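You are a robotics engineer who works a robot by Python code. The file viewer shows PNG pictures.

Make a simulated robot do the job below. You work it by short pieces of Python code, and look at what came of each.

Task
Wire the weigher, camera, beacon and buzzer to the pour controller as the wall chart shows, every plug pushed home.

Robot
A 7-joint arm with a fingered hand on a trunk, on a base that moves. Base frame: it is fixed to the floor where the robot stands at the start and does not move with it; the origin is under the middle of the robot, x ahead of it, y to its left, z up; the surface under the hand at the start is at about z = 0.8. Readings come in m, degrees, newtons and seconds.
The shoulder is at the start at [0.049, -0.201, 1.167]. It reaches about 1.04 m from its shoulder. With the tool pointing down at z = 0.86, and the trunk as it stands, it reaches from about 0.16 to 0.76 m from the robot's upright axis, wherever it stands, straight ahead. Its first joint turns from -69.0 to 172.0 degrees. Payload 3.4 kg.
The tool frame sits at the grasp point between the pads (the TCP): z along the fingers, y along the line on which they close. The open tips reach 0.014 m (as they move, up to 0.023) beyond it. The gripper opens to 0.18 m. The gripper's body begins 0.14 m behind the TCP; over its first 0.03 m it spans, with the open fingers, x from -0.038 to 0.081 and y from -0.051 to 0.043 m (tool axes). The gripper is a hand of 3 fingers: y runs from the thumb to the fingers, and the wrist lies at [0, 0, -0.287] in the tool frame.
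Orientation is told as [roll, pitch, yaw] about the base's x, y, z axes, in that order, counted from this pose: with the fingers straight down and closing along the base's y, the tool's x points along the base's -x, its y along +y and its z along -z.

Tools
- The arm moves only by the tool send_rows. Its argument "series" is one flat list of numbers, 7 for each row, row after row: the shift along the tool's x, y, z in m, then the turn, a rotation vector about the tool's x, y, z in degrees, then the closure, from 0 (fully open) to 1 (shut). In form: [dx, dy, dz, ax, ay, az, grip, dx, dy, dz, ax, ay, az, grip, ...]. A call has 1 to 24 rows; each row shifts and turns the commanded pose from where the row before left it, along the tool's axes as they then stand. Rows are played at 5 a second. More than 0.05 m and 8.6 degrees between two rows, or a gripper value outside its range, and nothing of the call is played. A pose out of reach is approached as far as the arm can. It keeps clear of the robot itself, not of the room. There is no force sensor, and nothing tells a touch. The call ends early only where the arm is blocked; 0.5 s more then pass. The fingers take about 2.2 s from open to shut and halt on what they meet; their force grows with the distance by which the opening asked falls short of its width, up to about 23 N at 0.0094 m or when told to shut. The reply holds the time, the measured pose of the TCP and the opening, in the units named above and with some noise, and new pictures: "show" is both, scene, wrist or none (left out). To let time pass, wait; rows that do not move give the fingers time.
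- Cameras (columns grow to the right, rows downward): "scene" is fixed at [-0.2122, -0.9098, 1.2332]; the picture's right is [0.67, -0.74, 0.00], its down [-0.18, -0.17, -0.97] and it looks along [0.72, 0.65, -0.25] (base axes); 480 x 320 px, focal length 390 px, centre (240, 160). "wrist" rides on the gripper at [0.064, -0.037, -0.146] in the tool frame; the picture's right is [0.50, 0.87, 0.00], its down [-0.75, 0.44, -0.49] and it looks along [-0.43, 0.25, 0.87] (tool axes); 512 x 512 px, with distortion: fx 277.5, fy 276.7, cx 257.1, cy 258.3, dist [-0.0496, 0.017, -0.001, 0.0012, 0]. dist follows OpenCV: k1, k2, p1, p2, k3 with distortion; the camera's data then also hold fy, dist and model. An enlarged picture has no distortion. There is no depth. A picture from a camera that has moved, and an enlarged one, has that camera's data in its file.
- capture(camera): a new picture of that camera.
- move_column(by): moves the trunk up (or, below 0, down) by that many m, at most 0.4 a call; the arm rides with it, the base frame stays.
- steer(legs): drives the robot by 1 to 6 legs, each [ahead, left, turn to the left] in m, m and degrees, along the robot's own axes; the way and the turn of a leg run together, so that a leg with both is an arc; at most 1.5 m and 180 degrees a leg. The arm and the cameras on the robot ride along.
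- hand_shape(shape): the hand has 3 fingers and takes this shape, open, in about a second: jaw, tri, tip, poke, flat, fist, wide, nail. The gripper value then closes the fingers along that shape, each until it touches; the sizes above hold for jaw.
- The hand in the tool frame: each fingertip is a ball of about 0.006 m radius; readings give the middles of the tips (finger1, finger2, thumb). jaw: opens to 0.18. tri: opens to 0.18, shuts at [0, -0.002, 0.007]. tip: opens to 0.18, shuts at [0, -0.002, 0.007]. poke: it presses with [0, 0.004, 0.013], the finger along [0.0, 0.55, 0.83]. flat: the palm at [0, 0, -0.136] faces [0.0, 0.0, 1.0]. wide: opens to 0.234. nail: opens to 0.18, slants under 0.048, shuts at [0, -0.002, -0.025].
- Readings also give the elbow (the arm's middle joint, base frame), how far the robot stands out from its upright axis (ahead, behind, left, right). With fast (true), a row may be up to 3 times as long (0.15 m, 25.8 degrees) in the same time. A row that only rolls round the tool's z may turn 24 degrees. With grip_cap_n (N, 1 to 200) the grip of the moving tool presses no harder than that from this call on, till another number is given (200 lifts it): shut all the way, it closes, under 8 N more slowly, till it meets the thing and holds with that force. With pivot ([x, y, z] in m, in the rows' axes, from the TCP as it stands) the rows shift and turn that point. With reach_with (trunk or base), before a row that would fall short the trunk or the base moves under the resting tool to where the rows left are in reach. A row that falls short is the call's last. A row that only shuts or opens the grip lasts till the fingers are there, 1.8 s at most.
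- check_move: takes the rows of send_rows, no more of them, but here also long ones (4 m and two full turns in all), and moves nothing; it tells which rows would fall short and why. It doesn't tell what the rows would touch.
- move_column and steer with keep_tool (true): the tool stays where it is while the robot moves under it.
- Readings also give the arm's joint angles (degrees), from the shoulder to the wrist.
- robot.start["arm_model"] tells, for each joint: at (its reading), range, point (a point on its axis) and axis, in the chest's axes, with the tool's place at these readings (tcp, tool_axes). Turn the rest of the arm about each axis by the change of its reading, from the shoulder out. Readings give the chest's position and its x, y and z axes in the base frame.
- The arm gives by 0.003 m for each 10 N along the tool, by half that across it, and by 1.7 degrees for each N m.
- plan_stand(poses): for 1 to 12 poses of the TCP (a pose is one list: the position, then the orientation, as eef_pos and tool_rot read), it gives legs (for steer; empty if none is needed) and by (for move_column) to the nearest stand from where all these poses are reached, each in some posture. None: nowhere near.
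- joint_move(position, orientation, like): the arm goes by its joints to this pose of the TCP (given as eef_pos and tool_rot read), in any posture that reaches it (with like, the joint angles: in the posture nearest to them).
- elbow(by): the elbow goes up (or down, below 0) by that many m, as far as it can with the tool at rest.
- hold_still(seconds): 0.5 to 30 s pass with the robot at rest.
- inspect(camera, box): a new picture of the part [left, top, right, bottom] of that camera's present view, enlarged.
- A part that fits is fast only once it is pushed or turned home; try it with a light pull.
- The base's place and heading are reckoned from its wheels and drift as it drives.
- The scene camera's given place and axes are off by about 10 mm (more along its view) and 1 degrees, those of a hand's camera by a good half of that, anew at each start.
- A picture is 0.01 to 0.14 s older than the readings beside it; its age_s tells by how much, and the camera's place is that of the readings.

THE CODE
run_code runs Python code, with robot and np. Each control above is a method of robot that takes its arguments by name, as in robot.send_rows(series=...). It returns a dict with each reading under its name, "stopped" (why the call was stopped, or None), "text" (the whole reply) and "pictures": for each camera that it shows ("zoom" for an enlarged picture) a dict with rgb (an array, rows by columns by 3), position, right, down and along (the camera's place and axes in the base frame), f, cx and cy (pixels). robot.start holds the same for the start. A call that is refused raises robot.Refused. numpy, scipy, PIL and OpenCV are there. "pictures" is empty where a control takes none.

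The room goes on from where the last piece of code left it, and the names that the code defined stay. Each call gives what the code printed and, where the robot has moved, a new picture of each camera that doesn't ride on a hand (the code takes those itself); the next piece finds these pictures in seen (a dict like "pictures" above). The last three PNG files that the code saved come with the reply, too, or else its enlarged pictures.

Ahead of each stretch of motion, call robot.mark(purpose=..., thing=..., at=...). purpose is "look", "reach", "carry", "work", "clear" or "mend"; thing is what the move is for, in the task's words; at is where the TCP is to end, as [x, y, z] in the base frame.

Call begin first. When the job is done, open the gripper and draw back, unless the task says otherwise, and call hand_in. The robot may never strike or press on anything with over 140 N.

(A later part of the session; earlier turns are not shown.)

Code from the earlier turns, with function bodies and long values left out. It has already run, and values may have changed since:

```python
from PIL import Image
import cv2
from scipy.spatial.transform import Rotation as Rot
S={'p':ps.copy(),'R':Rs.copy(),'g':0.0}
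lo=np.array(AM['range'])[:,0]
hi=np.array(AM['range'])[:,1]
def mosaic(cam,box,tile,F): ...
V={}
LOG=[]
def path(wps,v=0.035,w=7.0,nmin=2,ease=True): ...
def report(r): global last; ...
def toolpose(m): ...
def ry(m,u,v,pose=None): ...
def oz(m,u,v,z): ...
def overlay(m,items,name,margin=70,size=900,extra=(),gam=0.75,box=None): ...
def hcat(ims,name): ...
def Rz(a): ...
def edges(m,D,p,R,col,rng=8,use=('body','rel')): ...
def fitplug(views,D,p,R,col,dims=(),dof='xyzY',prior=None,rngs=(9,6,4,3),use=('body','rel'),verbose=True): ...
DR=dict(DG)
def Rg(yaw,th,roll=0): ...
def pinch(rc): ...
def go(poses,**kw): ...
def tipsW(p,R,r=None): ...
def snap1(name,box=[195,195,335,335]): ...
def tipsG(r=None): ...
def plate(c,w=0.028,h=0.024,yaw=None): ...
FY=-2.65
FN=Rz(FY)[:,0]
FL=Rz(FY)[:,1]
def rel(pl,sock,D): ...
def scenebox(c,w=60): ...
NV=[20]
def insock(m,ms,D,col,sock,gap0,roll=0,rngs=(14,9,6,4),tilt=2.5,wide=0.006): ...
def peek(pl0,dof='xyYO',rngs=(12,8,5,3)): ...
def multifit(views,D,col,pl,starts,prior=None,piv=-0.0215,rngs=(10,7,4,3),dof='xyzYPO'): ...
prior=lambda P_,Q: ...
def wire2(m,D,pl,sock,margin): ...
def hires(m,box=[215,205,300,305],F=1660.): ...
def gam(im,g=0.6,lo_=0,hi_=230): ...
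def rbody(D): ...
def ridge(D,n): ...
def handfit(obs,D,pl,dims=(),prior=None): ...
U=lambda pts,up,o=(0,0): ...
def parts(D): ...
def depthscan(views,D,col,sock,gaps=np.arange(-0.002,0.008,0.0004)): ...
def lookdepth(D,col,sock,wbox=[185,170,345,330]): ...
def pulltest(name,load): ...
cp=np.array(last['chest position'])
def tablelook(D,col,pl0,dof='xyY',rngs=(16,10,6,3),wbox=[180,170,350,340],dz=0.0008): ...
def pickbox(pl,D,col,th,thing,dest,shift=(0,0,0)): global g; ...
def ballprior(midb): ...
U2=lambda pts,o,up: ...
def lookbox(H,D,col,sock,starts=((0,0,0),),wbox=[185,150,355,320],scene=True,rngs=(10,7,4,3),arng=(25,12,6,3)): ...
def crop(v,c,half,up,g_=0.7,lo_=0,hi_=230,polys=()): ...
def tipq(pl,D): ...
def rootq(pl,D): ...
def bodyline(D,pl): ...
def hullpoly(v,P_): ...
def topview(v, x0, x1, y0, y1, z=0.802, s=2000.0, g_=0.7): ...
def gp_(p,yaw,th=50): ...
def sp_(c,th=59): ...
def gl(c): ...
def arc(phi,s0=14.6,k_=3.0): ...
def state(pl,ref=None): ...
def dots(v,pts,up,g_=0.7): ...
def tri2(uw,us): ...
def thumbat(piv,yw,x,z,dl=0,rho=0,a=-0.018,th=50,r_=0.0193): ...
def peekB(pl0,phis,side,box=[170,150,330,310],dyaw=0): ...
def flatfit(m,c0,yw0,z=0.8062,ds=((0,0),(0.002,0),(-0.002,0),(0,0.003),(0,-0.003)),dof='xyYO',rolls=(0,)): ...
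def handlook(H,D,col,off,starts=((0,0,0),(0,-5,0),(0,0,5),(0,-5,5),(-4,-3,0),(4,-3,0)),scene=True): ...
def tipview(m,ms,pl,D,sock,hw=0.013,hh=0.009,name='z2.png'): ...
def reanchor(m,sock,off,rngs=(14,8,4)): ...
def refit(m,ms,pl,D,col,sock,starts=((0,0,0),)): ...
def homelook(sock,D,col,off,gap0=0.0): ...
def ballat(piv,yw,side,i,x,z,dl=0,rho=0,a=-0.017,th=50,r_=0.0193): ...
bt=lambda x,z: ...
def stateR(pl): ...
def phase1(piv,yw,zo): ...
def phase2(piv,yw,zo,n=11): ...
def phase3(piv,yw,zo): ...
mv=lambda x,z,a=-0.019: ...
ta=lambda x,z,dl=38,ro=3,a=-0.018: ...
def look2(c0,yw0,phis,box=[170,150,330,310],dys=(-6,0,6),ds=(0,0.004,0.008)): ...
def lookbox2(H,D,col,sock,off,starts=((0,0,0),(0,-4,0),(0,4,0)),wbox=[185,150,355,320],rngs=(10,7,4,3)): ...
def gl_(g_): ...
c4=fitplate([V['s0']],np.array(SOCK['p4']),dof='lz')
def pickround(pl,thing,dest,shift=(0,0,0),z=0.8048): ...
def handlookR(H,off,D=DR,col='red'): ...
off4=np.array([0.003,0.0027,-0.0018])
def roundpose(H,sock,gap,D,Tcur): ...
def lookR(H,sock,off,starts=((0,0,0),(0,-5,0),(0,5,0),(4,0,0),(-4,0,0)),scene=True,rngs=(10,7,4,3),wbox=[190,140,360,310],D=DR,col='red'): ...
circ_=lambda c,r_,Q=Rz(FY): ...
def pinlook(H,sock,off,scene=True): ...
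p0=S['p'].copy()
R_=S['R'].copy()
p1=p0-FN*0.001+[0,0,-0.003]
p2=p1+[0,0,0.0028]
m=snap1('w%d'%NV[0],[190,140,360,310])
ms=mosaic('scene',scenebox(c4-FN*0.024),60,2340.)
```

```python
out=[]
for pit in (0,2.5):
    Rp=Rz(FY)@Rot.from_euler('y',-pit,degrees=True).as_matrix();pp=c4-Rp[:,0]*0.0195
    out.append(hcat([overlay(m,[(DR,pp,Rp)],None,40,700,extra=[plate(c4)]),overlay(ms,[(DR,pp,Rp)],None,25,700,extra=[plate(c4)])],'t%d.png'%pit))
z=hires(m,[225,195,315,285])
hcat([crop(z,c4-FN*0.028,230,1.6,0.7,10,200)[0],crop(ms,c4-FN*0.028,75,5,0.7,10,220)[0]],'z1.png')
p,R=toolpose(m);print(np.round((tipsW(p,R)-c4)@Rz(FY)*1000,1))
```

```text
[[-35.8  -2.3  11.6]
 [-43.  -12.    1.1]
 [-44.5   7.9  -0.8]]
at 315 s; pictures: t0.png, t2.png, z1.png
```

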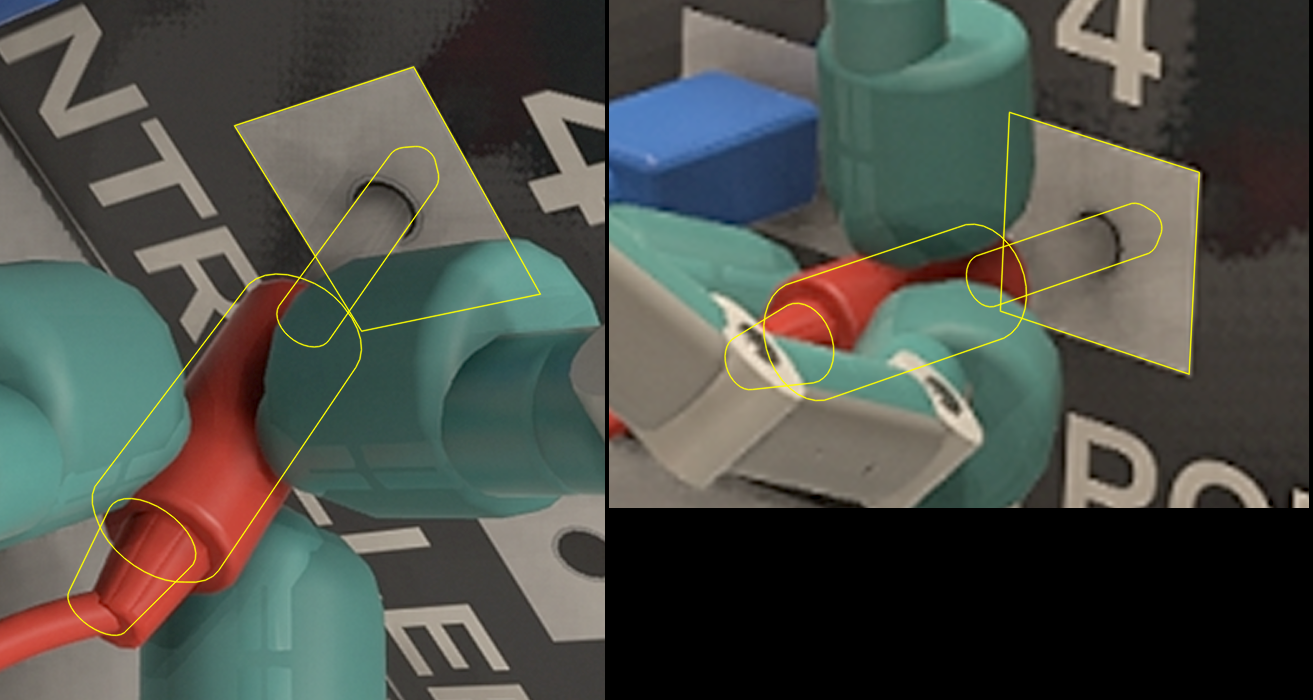

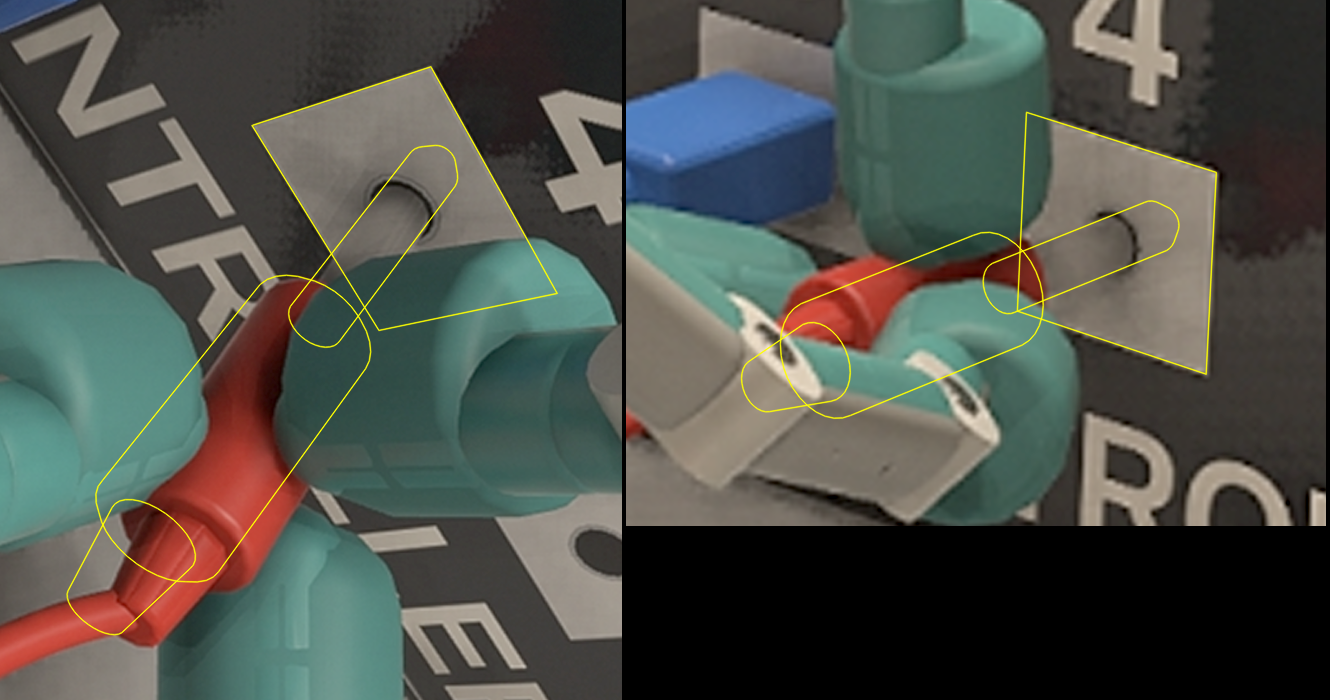

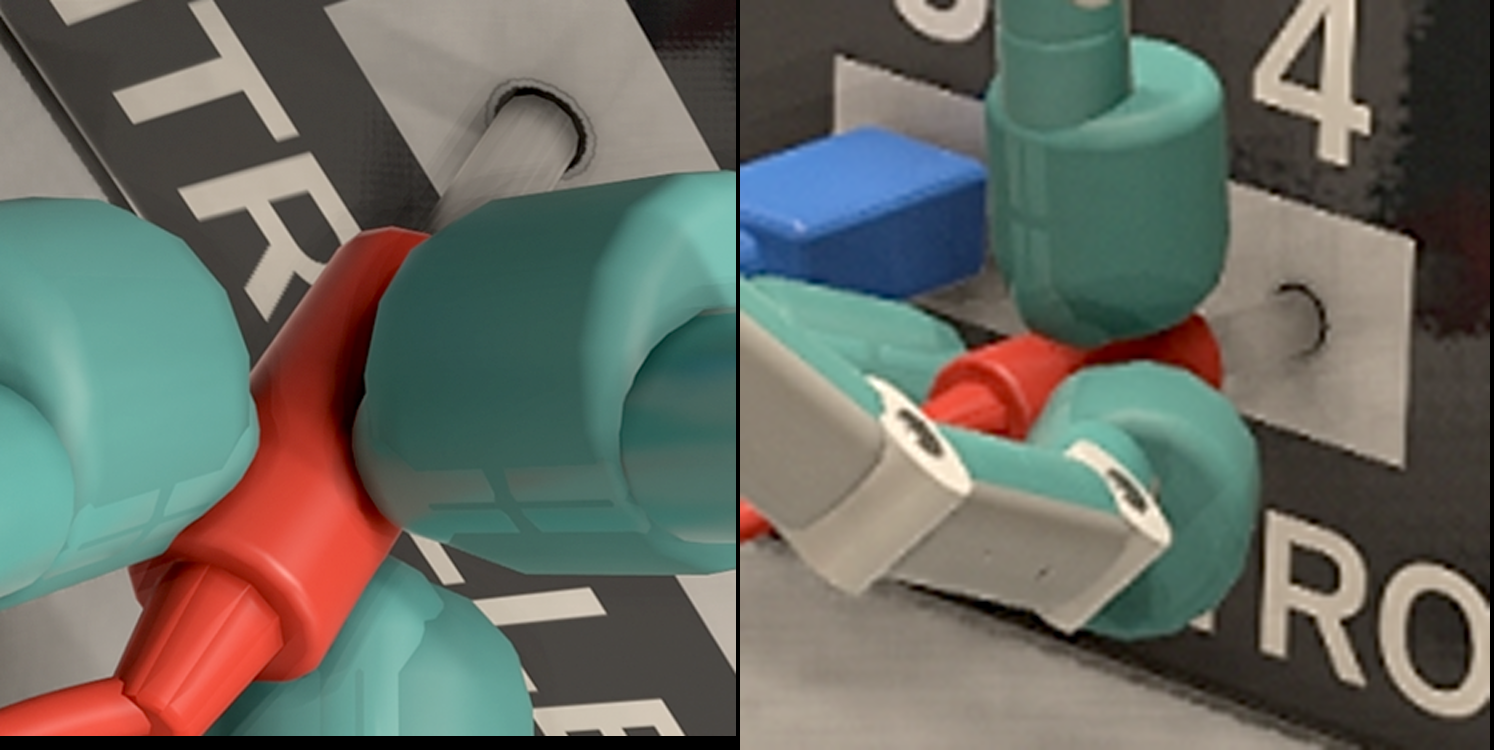

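```python
p0=S['p'].copy();R_=S['R'].copy();p1=p0+FN*0.017+FL*0.0005+[0,0,-0.0005]
robot.mark(purpose='work',thing='press the red plug home in port 4',at=(p0+FN*0.0265).tolist())
r=go(path([(p1,R_,0.96)],v=0.005));tipsG()
def lookin4(sock,off,gap0,wide=0.003):
    NV[0]+=1;m=snap1('w%d'%NV[0],[190,160,360,330]);reanchor(m,sock,off,(20,12,6,3))
    ms=mosaic('scene',scenebox(sock-FN*(gap0+0.005)),60,2340.);V['s%d'%NV[0]]=ms
    return insock(m,ms,DR,'red',sock,gap0,tilt=4,wide=wide),m,ms
pl,m,ms=lookin4(c4,off4,0.007)
```

```text
t 316.5 pos [0.6813, -0.2285, 0.8515] err mm [2.3 0.2 3.1] rot err [ 0.18 -0.2  -0.03] w 0.0111 stopped None
  tips [[0.0066, 0.0024, 0.0053], [-0.0043, 0.0081, 0.0057], [0.0002, -0.0132, 0.0069]] q [53.8, 61.9, -66.7, 102.7, 18.1, -46.5, 127.9] elbow [0.1195, -0.3731, 1.0402] chest [-0.0611, 0.1471, 1.1695]
   r [ 7.   9.2 13.2] z [5.3 5.7 6.9] tang [-1.2 -4.9  0.2]
anchor shift mm [ 0.25 -0.5   3.15] edges [10  0 17 30] med 0.03
anchored-cmd [3.25 2.2  1.35]
edges matched 23 tip in 18.7 left 1.1 up 0.5 | body gap 9.7 | dyaw 3.3 pitch 1.7 roll -0.1
  balls (fwd,left,up) [[-11.4, 1.4, 9.4], [-15.9, -8.6, 3.8], [-17.1, 12.3, -2.2]]
at 317 s; pictures: scene, z1.png
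```

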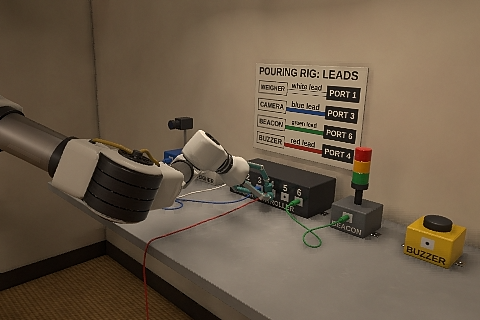

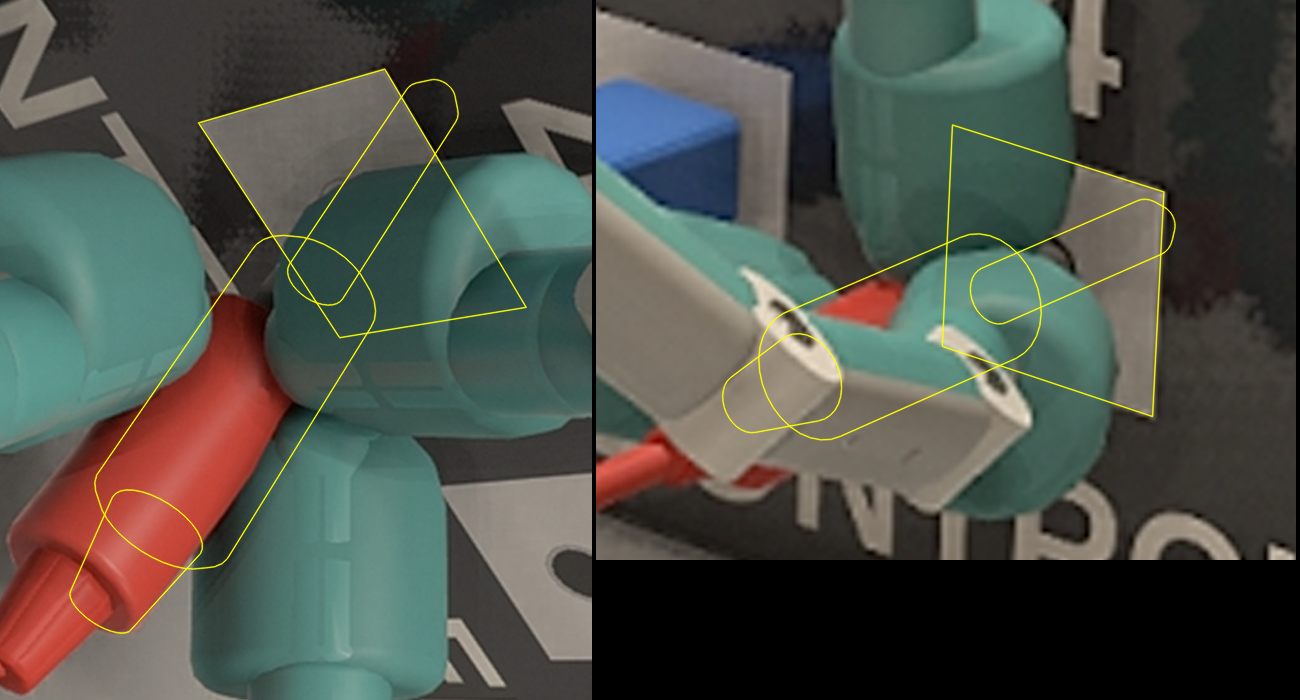

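```python
def insock2(m,ms,sock,gaps,pits=(0,6),yaws=(0,),D=DR,col='red'):
    def prior(p,R):
        x=p+R[:,0]*((sock-p)@FN)-sock
        return np.array([x@FL/0.00015,x[2]/0.00015])
    best=None
    for g0 in gaps:
      for pt in pits:
        for yw in yaws:
          Rp=Rz(FY+yw)@Rot.from_euler('y',-pt,degrees=True).as_matrix()
          _,p,R=fitplug([m,ms],D,sock-Rp[:,0]*g0,Rp,col,dof='xyzYP',prior=prior,rngs=(14,9,6,4),verbose=False)
          n=sum(len(edges(v,D,p,R,col,1.8)) for v in(m,ms))
          if best is None or n>best[0]: best=(n,p,R)
    n,p,R=best;print('edges matched',n,end=' ');rel((p,R),sock,D)
    tp_,tR_=toolpose(m);print('  balls (fwd,left,up)',np.round((tipsW(tp_,tR_)-p)@R*1000,1).tolist())
    hcat([overlay(m,[(D,p,R)],None,40,700,extra=[plate(sock)]),overlay(ms,[(D,p,R)],None,25,700,extra=[plate(sock)])],'z1.png')
    return p,R
pl=insock2(m,ms,c4,(0.016,0.019,0.022),(2,6,9),(0,-3))
```

```text
edges matched 117 tip in 10.1 left -0.4 up 1.0 | body gap 18.3 | dyaw 0.5 pitch 5.7 roll 0.0
  balls (fwd,left,up) [[-2.1, 0.9, 10.8], [-6.5, -9.3, 5.5], [-9.2, 11.5, -0.4]]
at 317 s; pictures: z1.png
```

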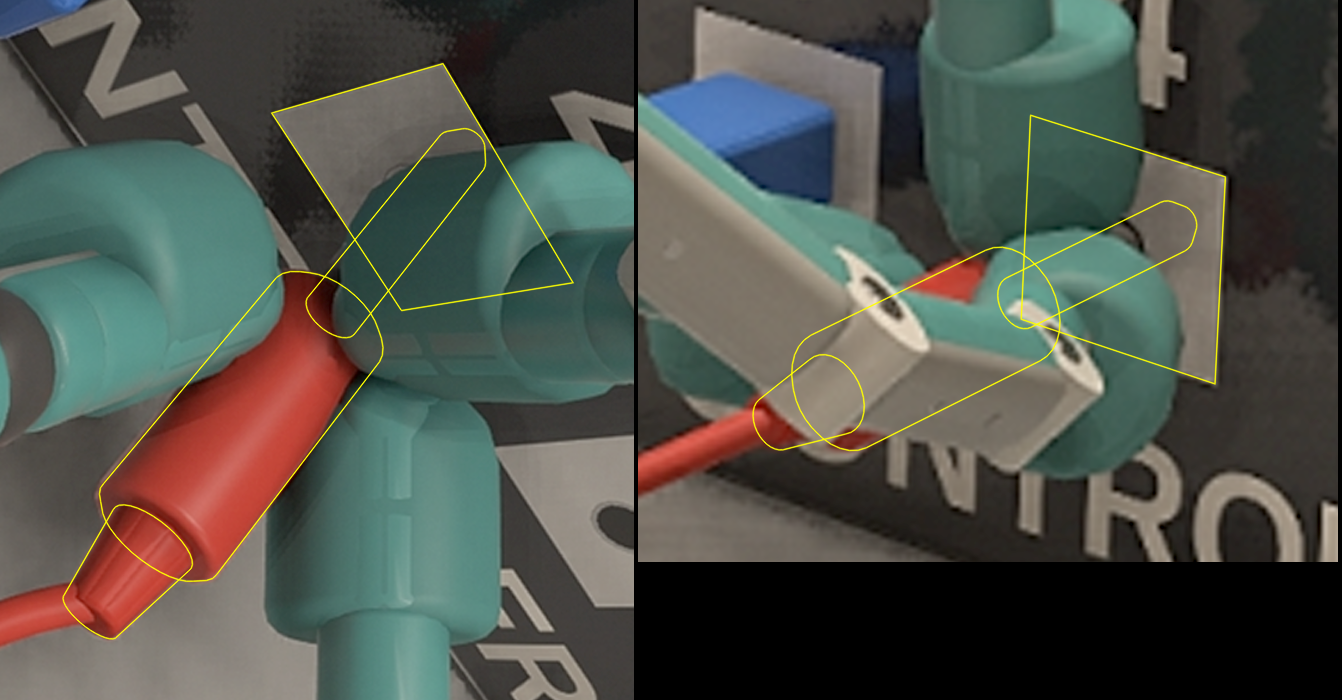

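```python
p0=S['p'].copy();R_=S['R'].copy()
offd=np.array([0.0042,0.0024,0.0013])
pin_w=pl[0]+pl[1][:,0]*(-0.0255)+[0,0,-0.0062]
p1=pin_w-R_@pinch(0.015)-offd;d=p1-p0;print(np.round(d*1000,1))
robot.mark(purpose='mend',thing='red plug in port 4: grip it anew for pressing home',at=p1.tolist())
go_=0.875
r=go([(p0+[0,0,-0.0005],R_,go_),(p0+d*[0.15,0.3,0.55],R_,go_),(p0+d*[0.65,0.8,0.95],R_,go_),(p1,R_,go_),(p1,R_,0.92),(p1,R_,0.96),(p1,R_,0.96)],grip_cap_n=22);tipsG()
def lookin5(sock,off,gaps,pits=(0,4),yaws=(0,)):
    NV[0]+=1;m=snap1('w%d'%NV[0],[190,160,360,330]);reanchor(m,sock,off,(20,12,6,3))
    ms=mosaic('scene',scenebox(sock-FN*(np.mean(gaps)+0.005)),60,2340.);V['s%d'%NV[0]]=ms
    return insock2(m,ms,sock,gaps,pits,yaws),m,ms
pl,m,ms=lookin5(c4,off4,(0.017,0.019,0.022),(-2,2,6),(0,))
```

```text
[-16.4   0.4  -6.3]
t 320.2 pos [0.6652, -0.2286, 0.8447] err mm [ 2.6 -0.3  2.6] rot err [ 0.09 -0.53 -0.21] w 0.0188 stopped None
  tips [[0.015, 0.0097, 0.0077], [-0.0074, 0.0054, 0.0063], [0.0003, -0.0109, 0.0044]] q [51.2, 63.4, -66.0, 105.1, 15.4, -46.5, 130.2] elbow [0.1099, -0.3788, 1.0393] chest [-0.0595, 0.1472, 1.1683]
   r [17.9  9.2 10.9] z [7.7 6.3 4.4] tang [ 0.9 -1.   0.3]
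anchor shift mm [1.66 0.35 2.56] edges [17  0 19 30] med 0.03
anchored-cmd [4.66 3.05 0.76]
edges matched 85 tip in 8.3 left -0.2 up -0.4 | body gap 20.2 | dyaw -1.4 pitch 0.1 roll -0.0
  balls (fwd,left,up) [[-8.1, -2.3, 9.9], [-21.6, -9.6, -7.0], [-23.9, 8.3, -7.0]]
at 320 s; pictures: scene, z1.png
```

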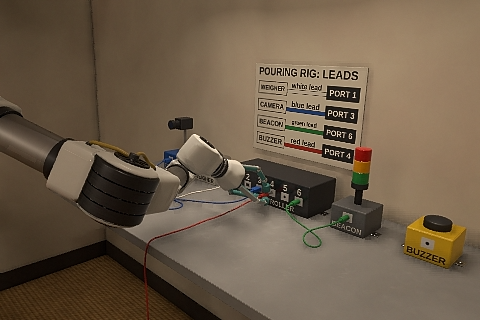

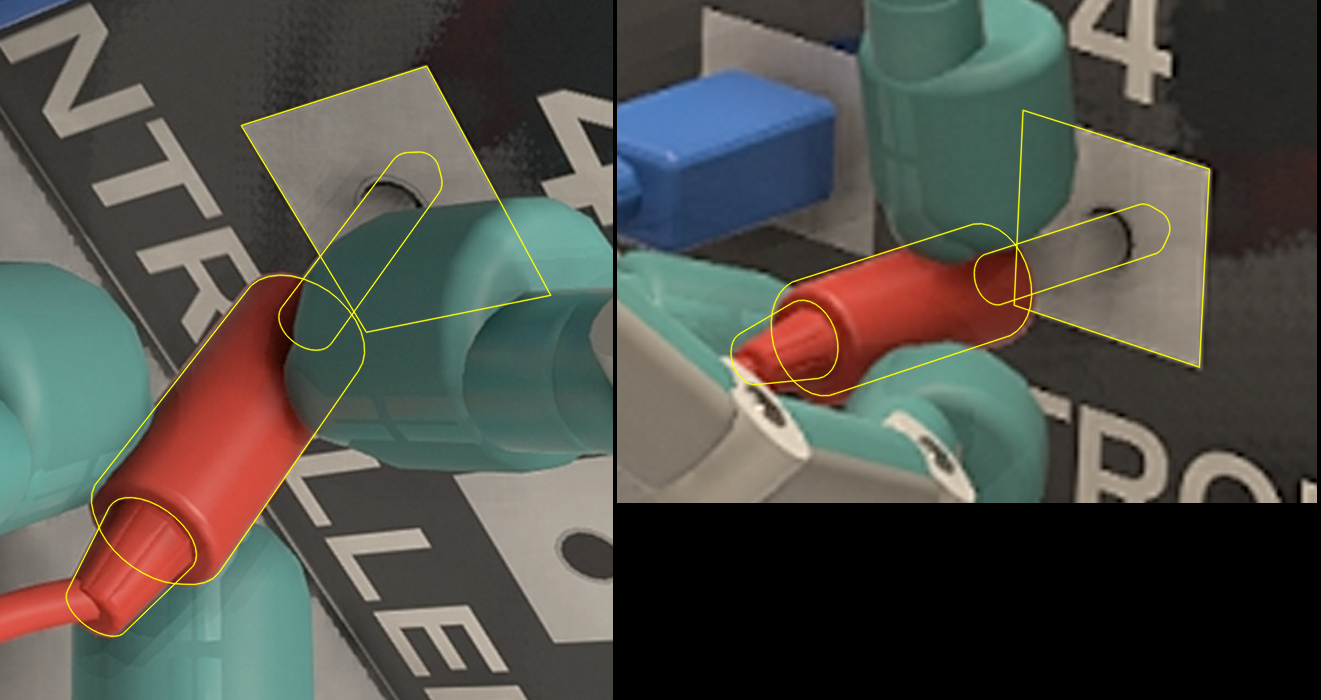

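```python
p0=S['p'].copy();R_=S['R'].copy();p1=p0+FN*0.019-FL*0.0004
robot.mark(purpose='work',thing='press the red plug home in port 4',at=(p0+FN*0.0265).tolist())
r=go(path([(p1,R_,0.96)],v=0.005));tipsG()
pl,m,ms=lookin5(c4,off4,(0.003,0.007,0.012,0.018),(0,3),(0,))
```

```text
t 322.0 pos [0.681, -0.2297, 0.8459] err mm [-0.6 -0.1  3.8] rot err [ 0.19 -0.85 -0.15] w 0.0191 stopped None
  tips [[0.0138, 0.0082, 0.0059], [-0.0084, 0.0034, 0.0044], [0.0001, -0.0096, 0.0047]] q [52.4, 61.4, -65.8, 101.9, 16.9, -45.7, 128.1] elbow [0.1187, -0.3723, 1.034] chest [-0.0612, 0.1472, 1.1689]
   r [16.1  9.1  9.6] z [5.9 4.4 4.7] tang [0.2 1.3 0.1]
anchor shift mm [-2.02  0.31  4.11] edges [ 6  0 25 30] med 0.18
anchored-cmd [0.98 3.01 2.31]
edges matched 73 tip in 21.8 left -0.4 up -0.7 | body gap 6.6 | dyaw -1.0 pitch -2.1 roll -0.0
  balls (fwd,left,up) [[-9.2, -1.8, 9.9], [-22.2, -8.4, -7.6], [-21.3, 7.1, -6.9]]
at 322 s; pictures: scene, z1.png
```

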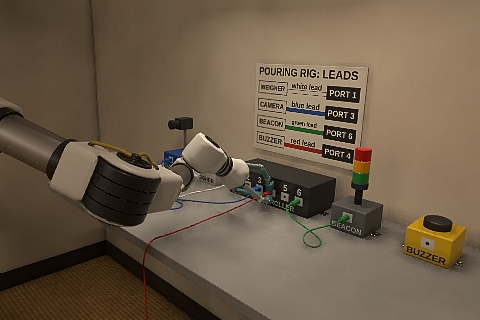

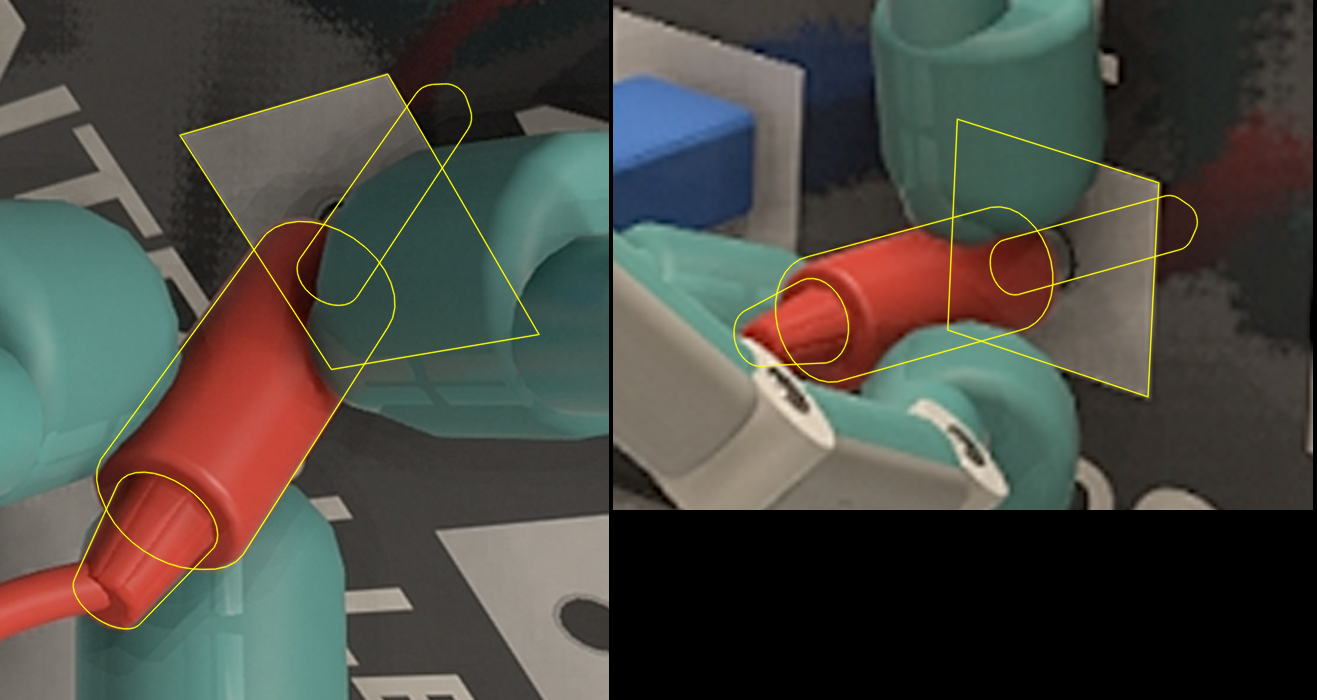

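```python
p0=S['p'].copy();R_=S['R'].copy();p1=p0+FN*0.0105+[0,0,-0.0004]
robot.mark(purpose='work',thing='press the red plug home in port 4',at=p1.tolist())
r=go(path([(p1,R_,0.96)],v=0.004));tipsG()
pl,m,ms=lookin5(c4,off4+[-0.003,0,0.003],(-0.001,0.002,0.005),(0,),(0,))
```

```text
t 323.4 pos [0.6882, -0.2289, 0.847] err mm [-3.9  1.2  5.3] rot err [ 0.11 -0.65  0.12] w 0.0192 stopped None
  tips [[0.0138, 0.0082, 0.0059], [-0.0084, 0.0034, 0.0044], [0.0001, -0.0096, 0.0047]] q [53.1, 60.3, -65.8, 100.4, 17.6, -45.5, 127.0] elbow [0.1251, -0.3699, 1.0314] chest [-0.0625, 0.1482, 1.1704]
   r [16.1  9.1  9.6] z [5.9 4.4 4.7] tang [0.2 1.3 0.1]
anchor shift mm [-1.59  0.11  1.14] edges [ 2  4 20 30] med 0.23
anchored-cmd [-1.59  2.81  2.34]
edges matched 68 tip in 29.0 left -0.2 up -0.6 | body gap -0.5 | dyaw -0.7 pitch -2.3 roll -0.0
  balls (fwd,left,up) [[-8.4, -2.0, 9.4], [-21.4, -8.7, -8.1], [-20.4, 6.8, -7.5]]
at 324 s; pictures: scene, z1.png
```

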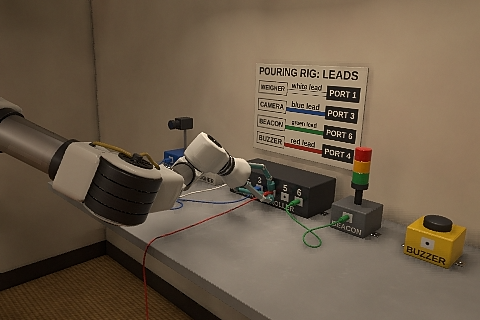

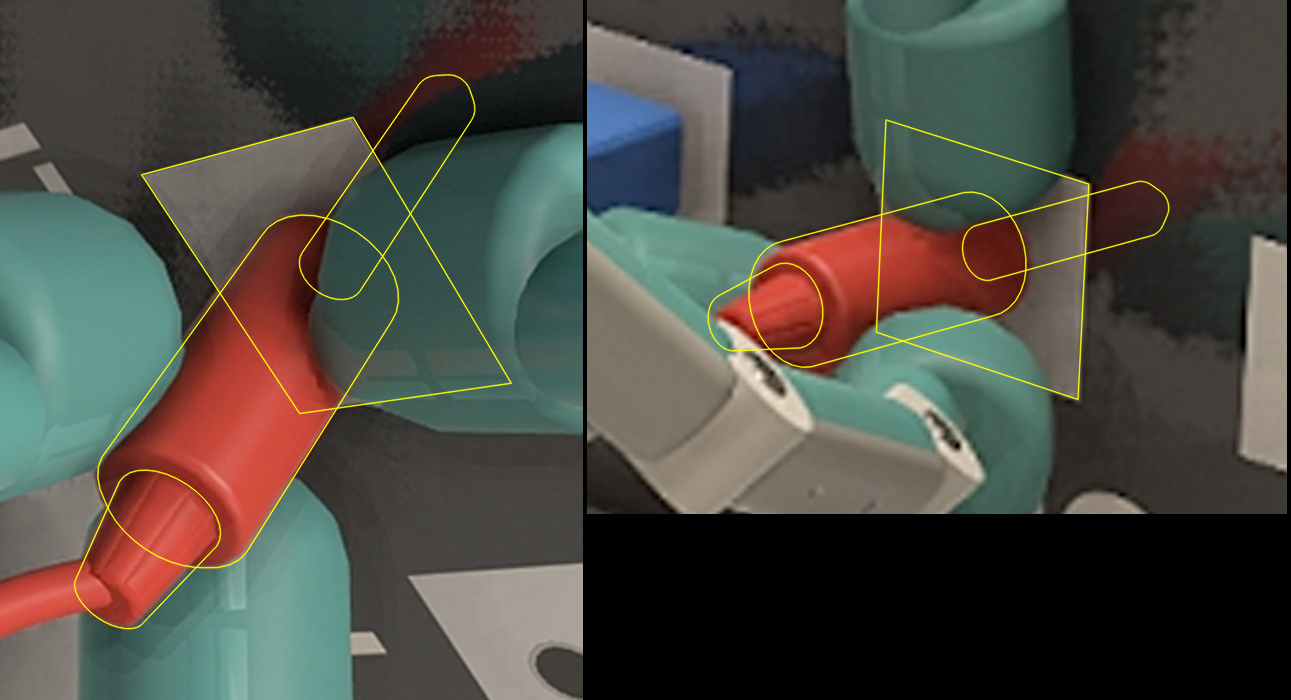

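```python
msA=ms;plA_=pl
p0=S['p'].copy();R_=S['R'].copy();p1=p0+FN*0.002
robot.mark(purpose='work',thing='press the red plug home in port 4',at=p1.tolist())
r=go([(p0+FN*0.001,R_,0.96),(p1,R_,0.96)]);tipsG()
pl,m,ms=lookin5(c4,off4+[-0.005,0,0.004],(-0.001,0.001),(0,),(0,))
hcat([crop(v,c4-FN*0.018,60,6,0.7,10,220,[(circ_(c4-FN*0.0302,0.0067),(255,255,0))])[0] for v in (msA,ms)],'z2.png')
```

```text
t 324.3 pos [0.6887, -0.2289, 0.8471] err mm [-5.4  1.3  5.4] rot err [-0.06 -0.67 -0.02] w 0.0194 stopped None
  tips [[0.0138, 0.0082, 0.0059], [-0.0085, 0.004, 0.0052], [0.0001, -0.0096, 0.0047]] q [53.1, 60.2, -65.7, 100.1, 17.6, -45.4, 126.9] elbow [0.1251, -0.3699, 1.0314] chest [-0.0645, 0.1473, 1.1691]
   r [16.1  9.4  9.6] z [5.9 5.2 4.7] tang [0.2 0.8 0.1]
anchor shift mm [-1.15  0.27  0.26] edges [ 2  5 18 30] med 0.21
anchored-cmd [-3.15  2.97  2.46]
edges matched 65 tip in 28.9 left -0.2 up -0.4 | body gap -0.4 | dyaw -0.8 pitch -2.1 roll -0.0
  balls (fwd,left,up) [[-7.9, -2.0, 9.5], [-20.0, -9.3, -8.2], [-19.9, 6.8, -7.4]]
at 324 s; pictures: scene, z1.png, z2.png
```

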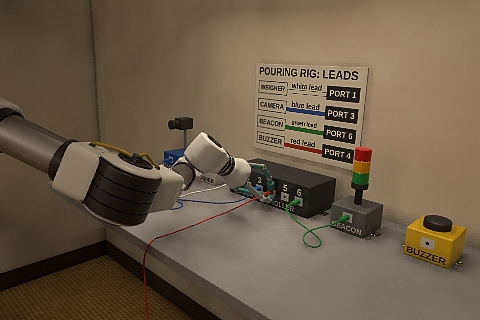

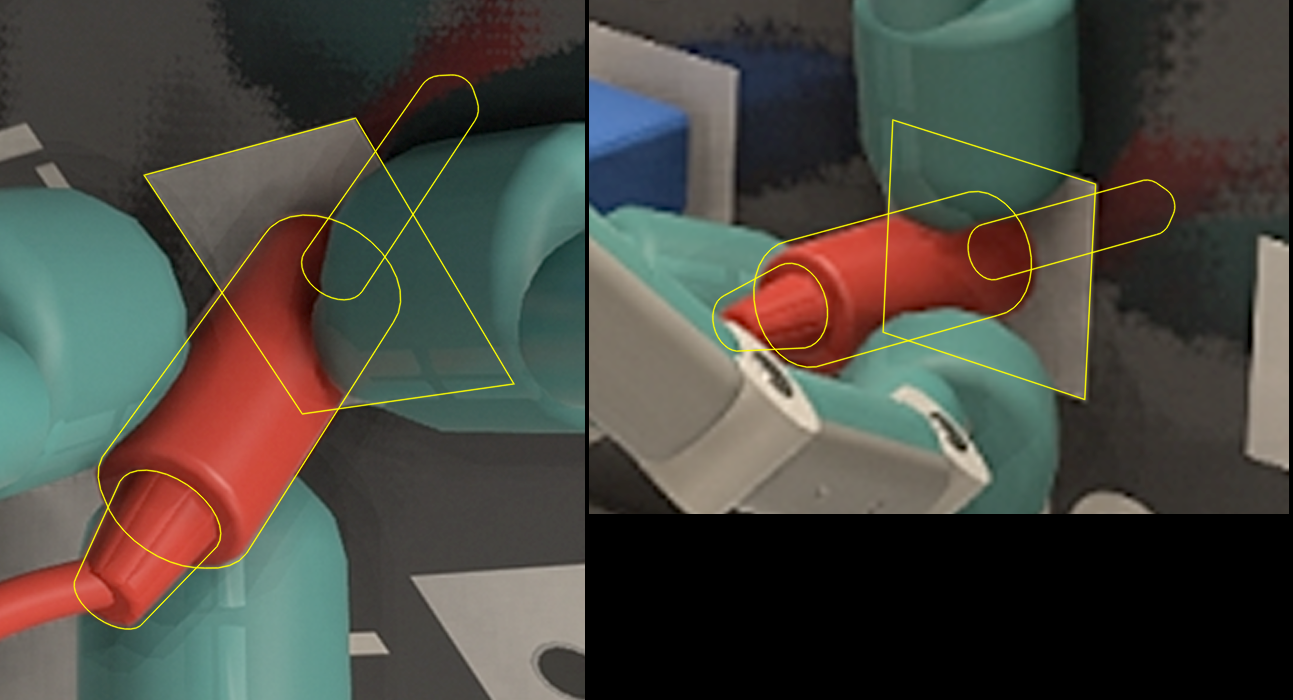

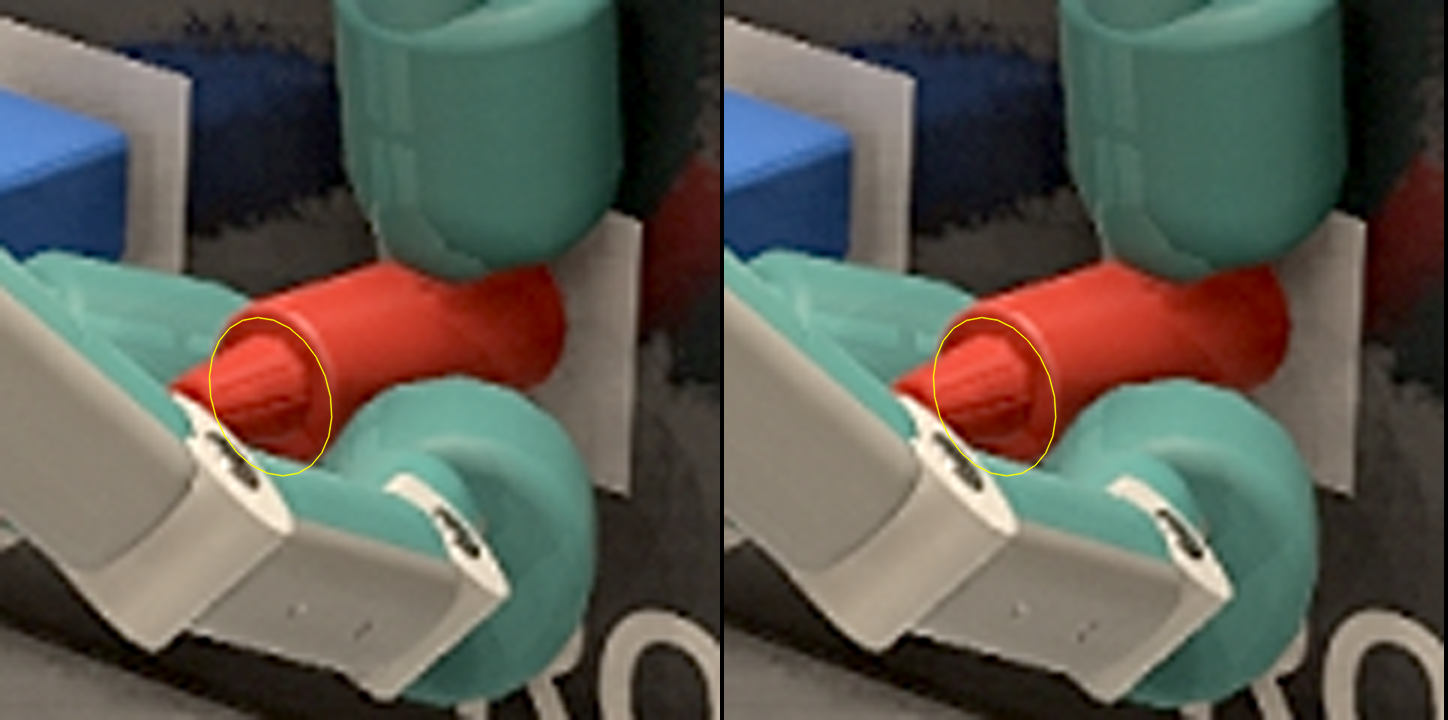

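```python
msA=ms
p0=S['p'].copy();R_=S['R'].copy()
robot.mark(purpose='work',thing='light pull on the red plug in port 4',at=(p0-FN*0.0105).tolist())
r=go([(p0-FN*d+[0,0,u],R_,0.96) for d,u in((0.0035,0.001),(0.007,0.002),(0.007,0.002),(0.0085,0.002),(0.0105,0.002))],grip_cap_n=4);tipsG()
pl,m,ms=lookin5(c4,off4+[0.001,0,0.001],(-0.001,0.001),(0,),(0,))
hcat([crop(v,c4-FN*0.018,60,6,0.7,10,220,[(circ_(c4-FN*0.0302,0.0067),(255,255,0))])[0] for v in (msA,ms)],'z2.png')
```

```text
t 325.8 pos [0.6864, -0.2303, 0.8456] err mm [ 2.8 -0.6  1.9] rot err [ 0.25 -0.4   0.2 ] w 0.0181 stopped None
  tips [[0.0146, 0.0083, 0.0066], [-0.0101, 0.0051, 0.0064], [0.0001, -0.0117, 0.0058]] q [54.3, 61.3, -67.4, 101.3, 17.8, -45.6, 128.1] elbow [0.1249, -0.3719, 1.037] chest [-0.0607, 0.148, 1.1678]
   r [16.8 11.3 11.7] z [6.6 6.4 5.8] tang [-0.1  0.6  0.1]
anchor shift mm [0.76 0.   1.83] edges [ 2  5 20 30] med 0.18
anchored-cmd [4.76 2.7  1.03]
edges matched 73 tip in 29.1 left -0.5 up -0.7 | body gap -0.7 | dyaw -1.1 pitch -1.5 roll -0.0
  balls (fwd,left,up) [[-9.6, -1.6, 10.8], [-22.5, -10.9, -8.4], [-22.5, 8.7, -7.6]]
at 326 s; pictures: scene, z1.png, z2.png
```

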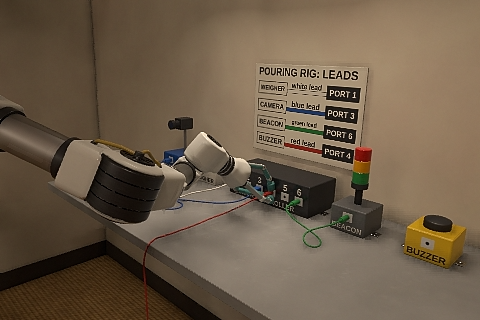

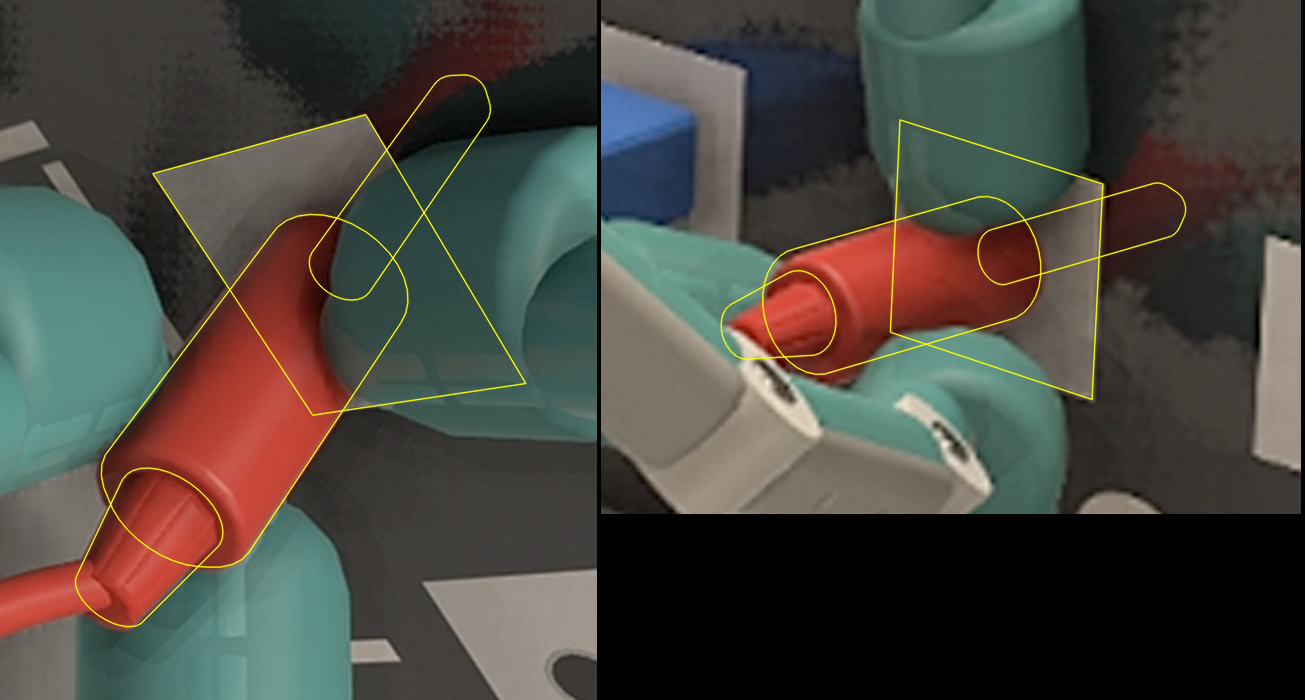

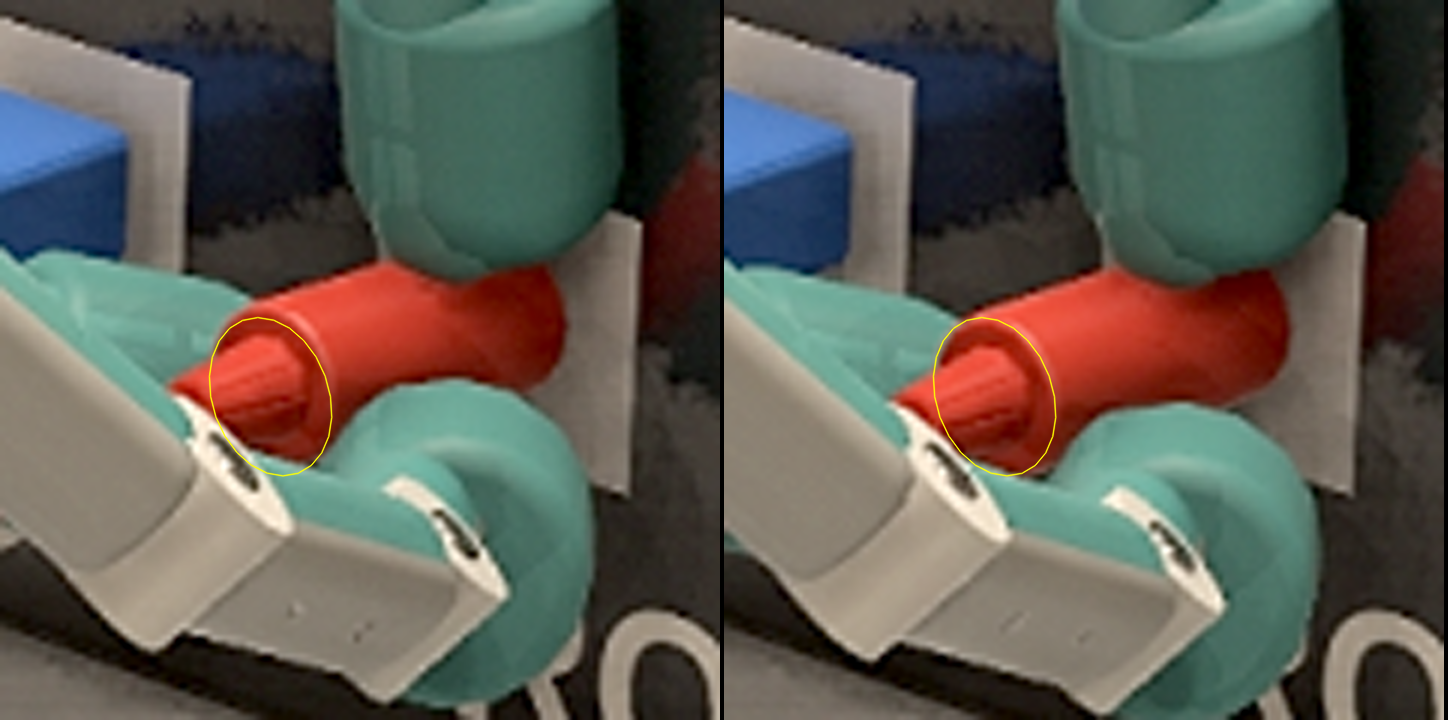

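```python
mh=mosaic('scene',[110,200,230,320],120,1560.)
Image.fromarray(cv2.resize(gam(mh['rgb'].astype(float),0.7,5,200),None,fx=2,fy=2,interpolation=cv2.INTER_CUBIC)).save('a.png');print(mh['rgb'].shape,{k:v for k,v in mh.items() if k!='rgb'})
print(lo,hi)
```

```text
(480, 480, 3) {'position': array([-0.2122, -0.9098,  1.2332]), 'right': array([ 0.6712, -0.7413,  0.    ]), 'down': array([-0.1839, -0.1666, -0.9687]), 'along': array([ 0.7181,  0.6502, -0.2482]), 'spread': array([0., 0., 0.]), 'f': 1560.0, 'cx': 519.6000192344682, 'cy': -160.53077514906713, 'cam': 'scene'}
[ -66.  -23. -147.    2. -164. -115. -172.] [170. 147. 147. 144. 164. 115. 172.]
at 326 s; pictures: a.png
```

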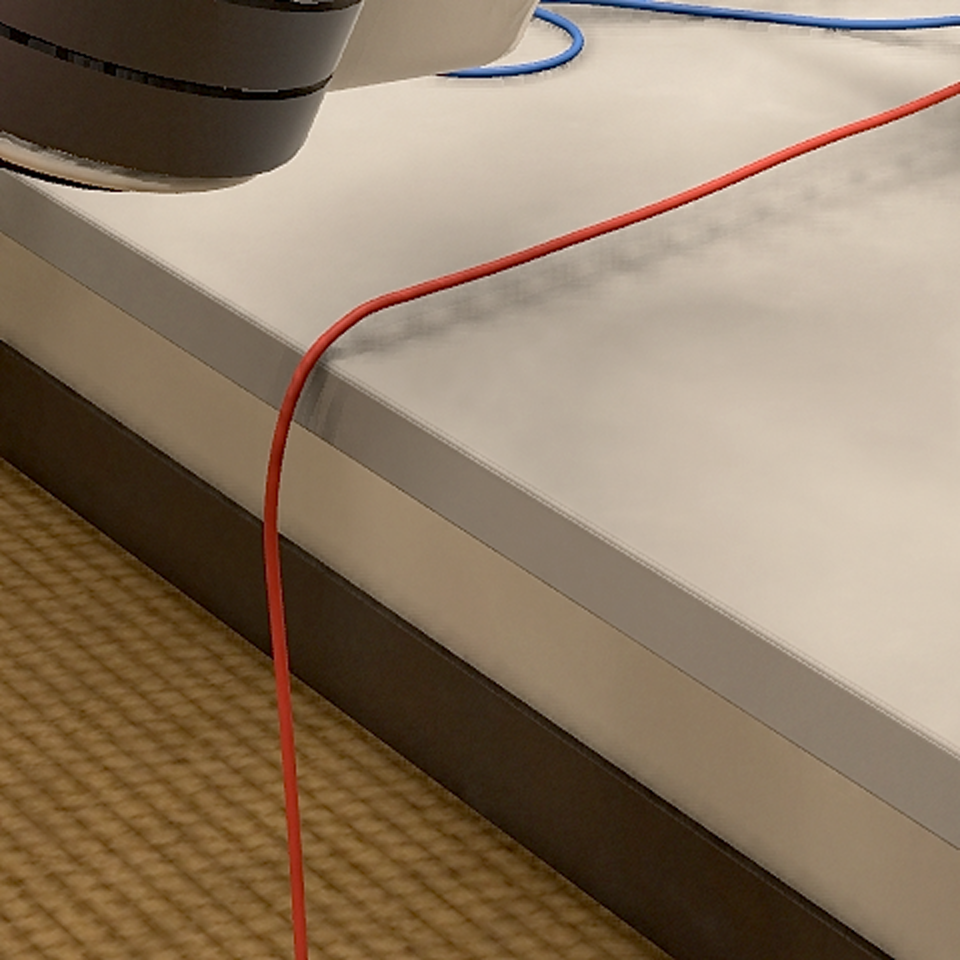

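```python
E=oz(mh,315/2,357/2,0.8015);print('edge contact',E)
print('edge pts',oz(mh,0,172/2,0.8),oz(mh,480,730/2,0.8))
def onplx(m,u,v,n,p0):
    o,d=ry(m,u,v);return o+d*((p0-o)@n)/(d@n)
dirl=(E-(c4-FN*0.045));dirl[2]=0;dirl/=np.linalg.norm(dirl);nl=np.cross(dirl,[0,0,1]);print(dirl)
for u,v in((960,87),(640,214),(375,304),(315,357),(285,420),(271,510),(280,660),(301,958)):
    print(np.round(onplx(mh,u/2,v/2,nl,E),4),np.round(onplx(mh,u/2,v/2,FL,E),4))
def Rhang(psi,th=54):
    # plug pointing down, hand on the side opposite to azimuth psi
    Rp=Rz(psi)@Rot.from_euler('y',90,degrees=True).as_matrix()
    return Rp@Rg(0,th)
print(np.round(Rhang(0),2),np.round(Rg(0,54),2))
print(last['joint angles'],cp)
```

```text
edge contact [ 0.3    -0.1798  0.8015]
edge pts [0.3074 0.0093 0.8   ] [ 0.2953 -0.4475  0.8   ]
[-0.9925  0.1221  0.    ]
[ 0.5463 -0.2102  0.8261] [ 0.5657 -0.1921  0.8154]
[ 0.4147 -0.194   0.8154] [ 0.4221 -0.1855  0.8103]
[ 0.3202 -0.1823  0.8125] [ 0.3213 -0.1808  0.8117]
[ 0.3    -0.1798  0.8015] [ 0.3    -0.1798  0.8015]
[ 0.2896 -0.1786  0.7844] [ 0.2891 -0.1793  0.7848]
[ 0.284  -0.1779  0.7568] [ 0.2832 -0.1791  0.7576]
[ 0.2849 -0.178   0.7063] [ 0.2842 -0.1791  0.7071]
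[ 0.2879 -0.1784  0.601 ] [ 0.2873 -0.1793  0.6018]
[[ 0.7   0.4  -0.59]
 [ 0.5  -0.87  0.  ]
 [-0.51 -0.29 -0.81]] [[ 0.51  0.29  0.81]
 [ 0.5  -0.87  0.  ]
 [ 0.7   0.4  -0.59]]
[54.3, 61.3, -67.4, 101.3, 17.8, -45.6, 128.1] [-0.0584  0.1508  1.1676]
at 326 s; pictures: none, as the robot has not moved
```

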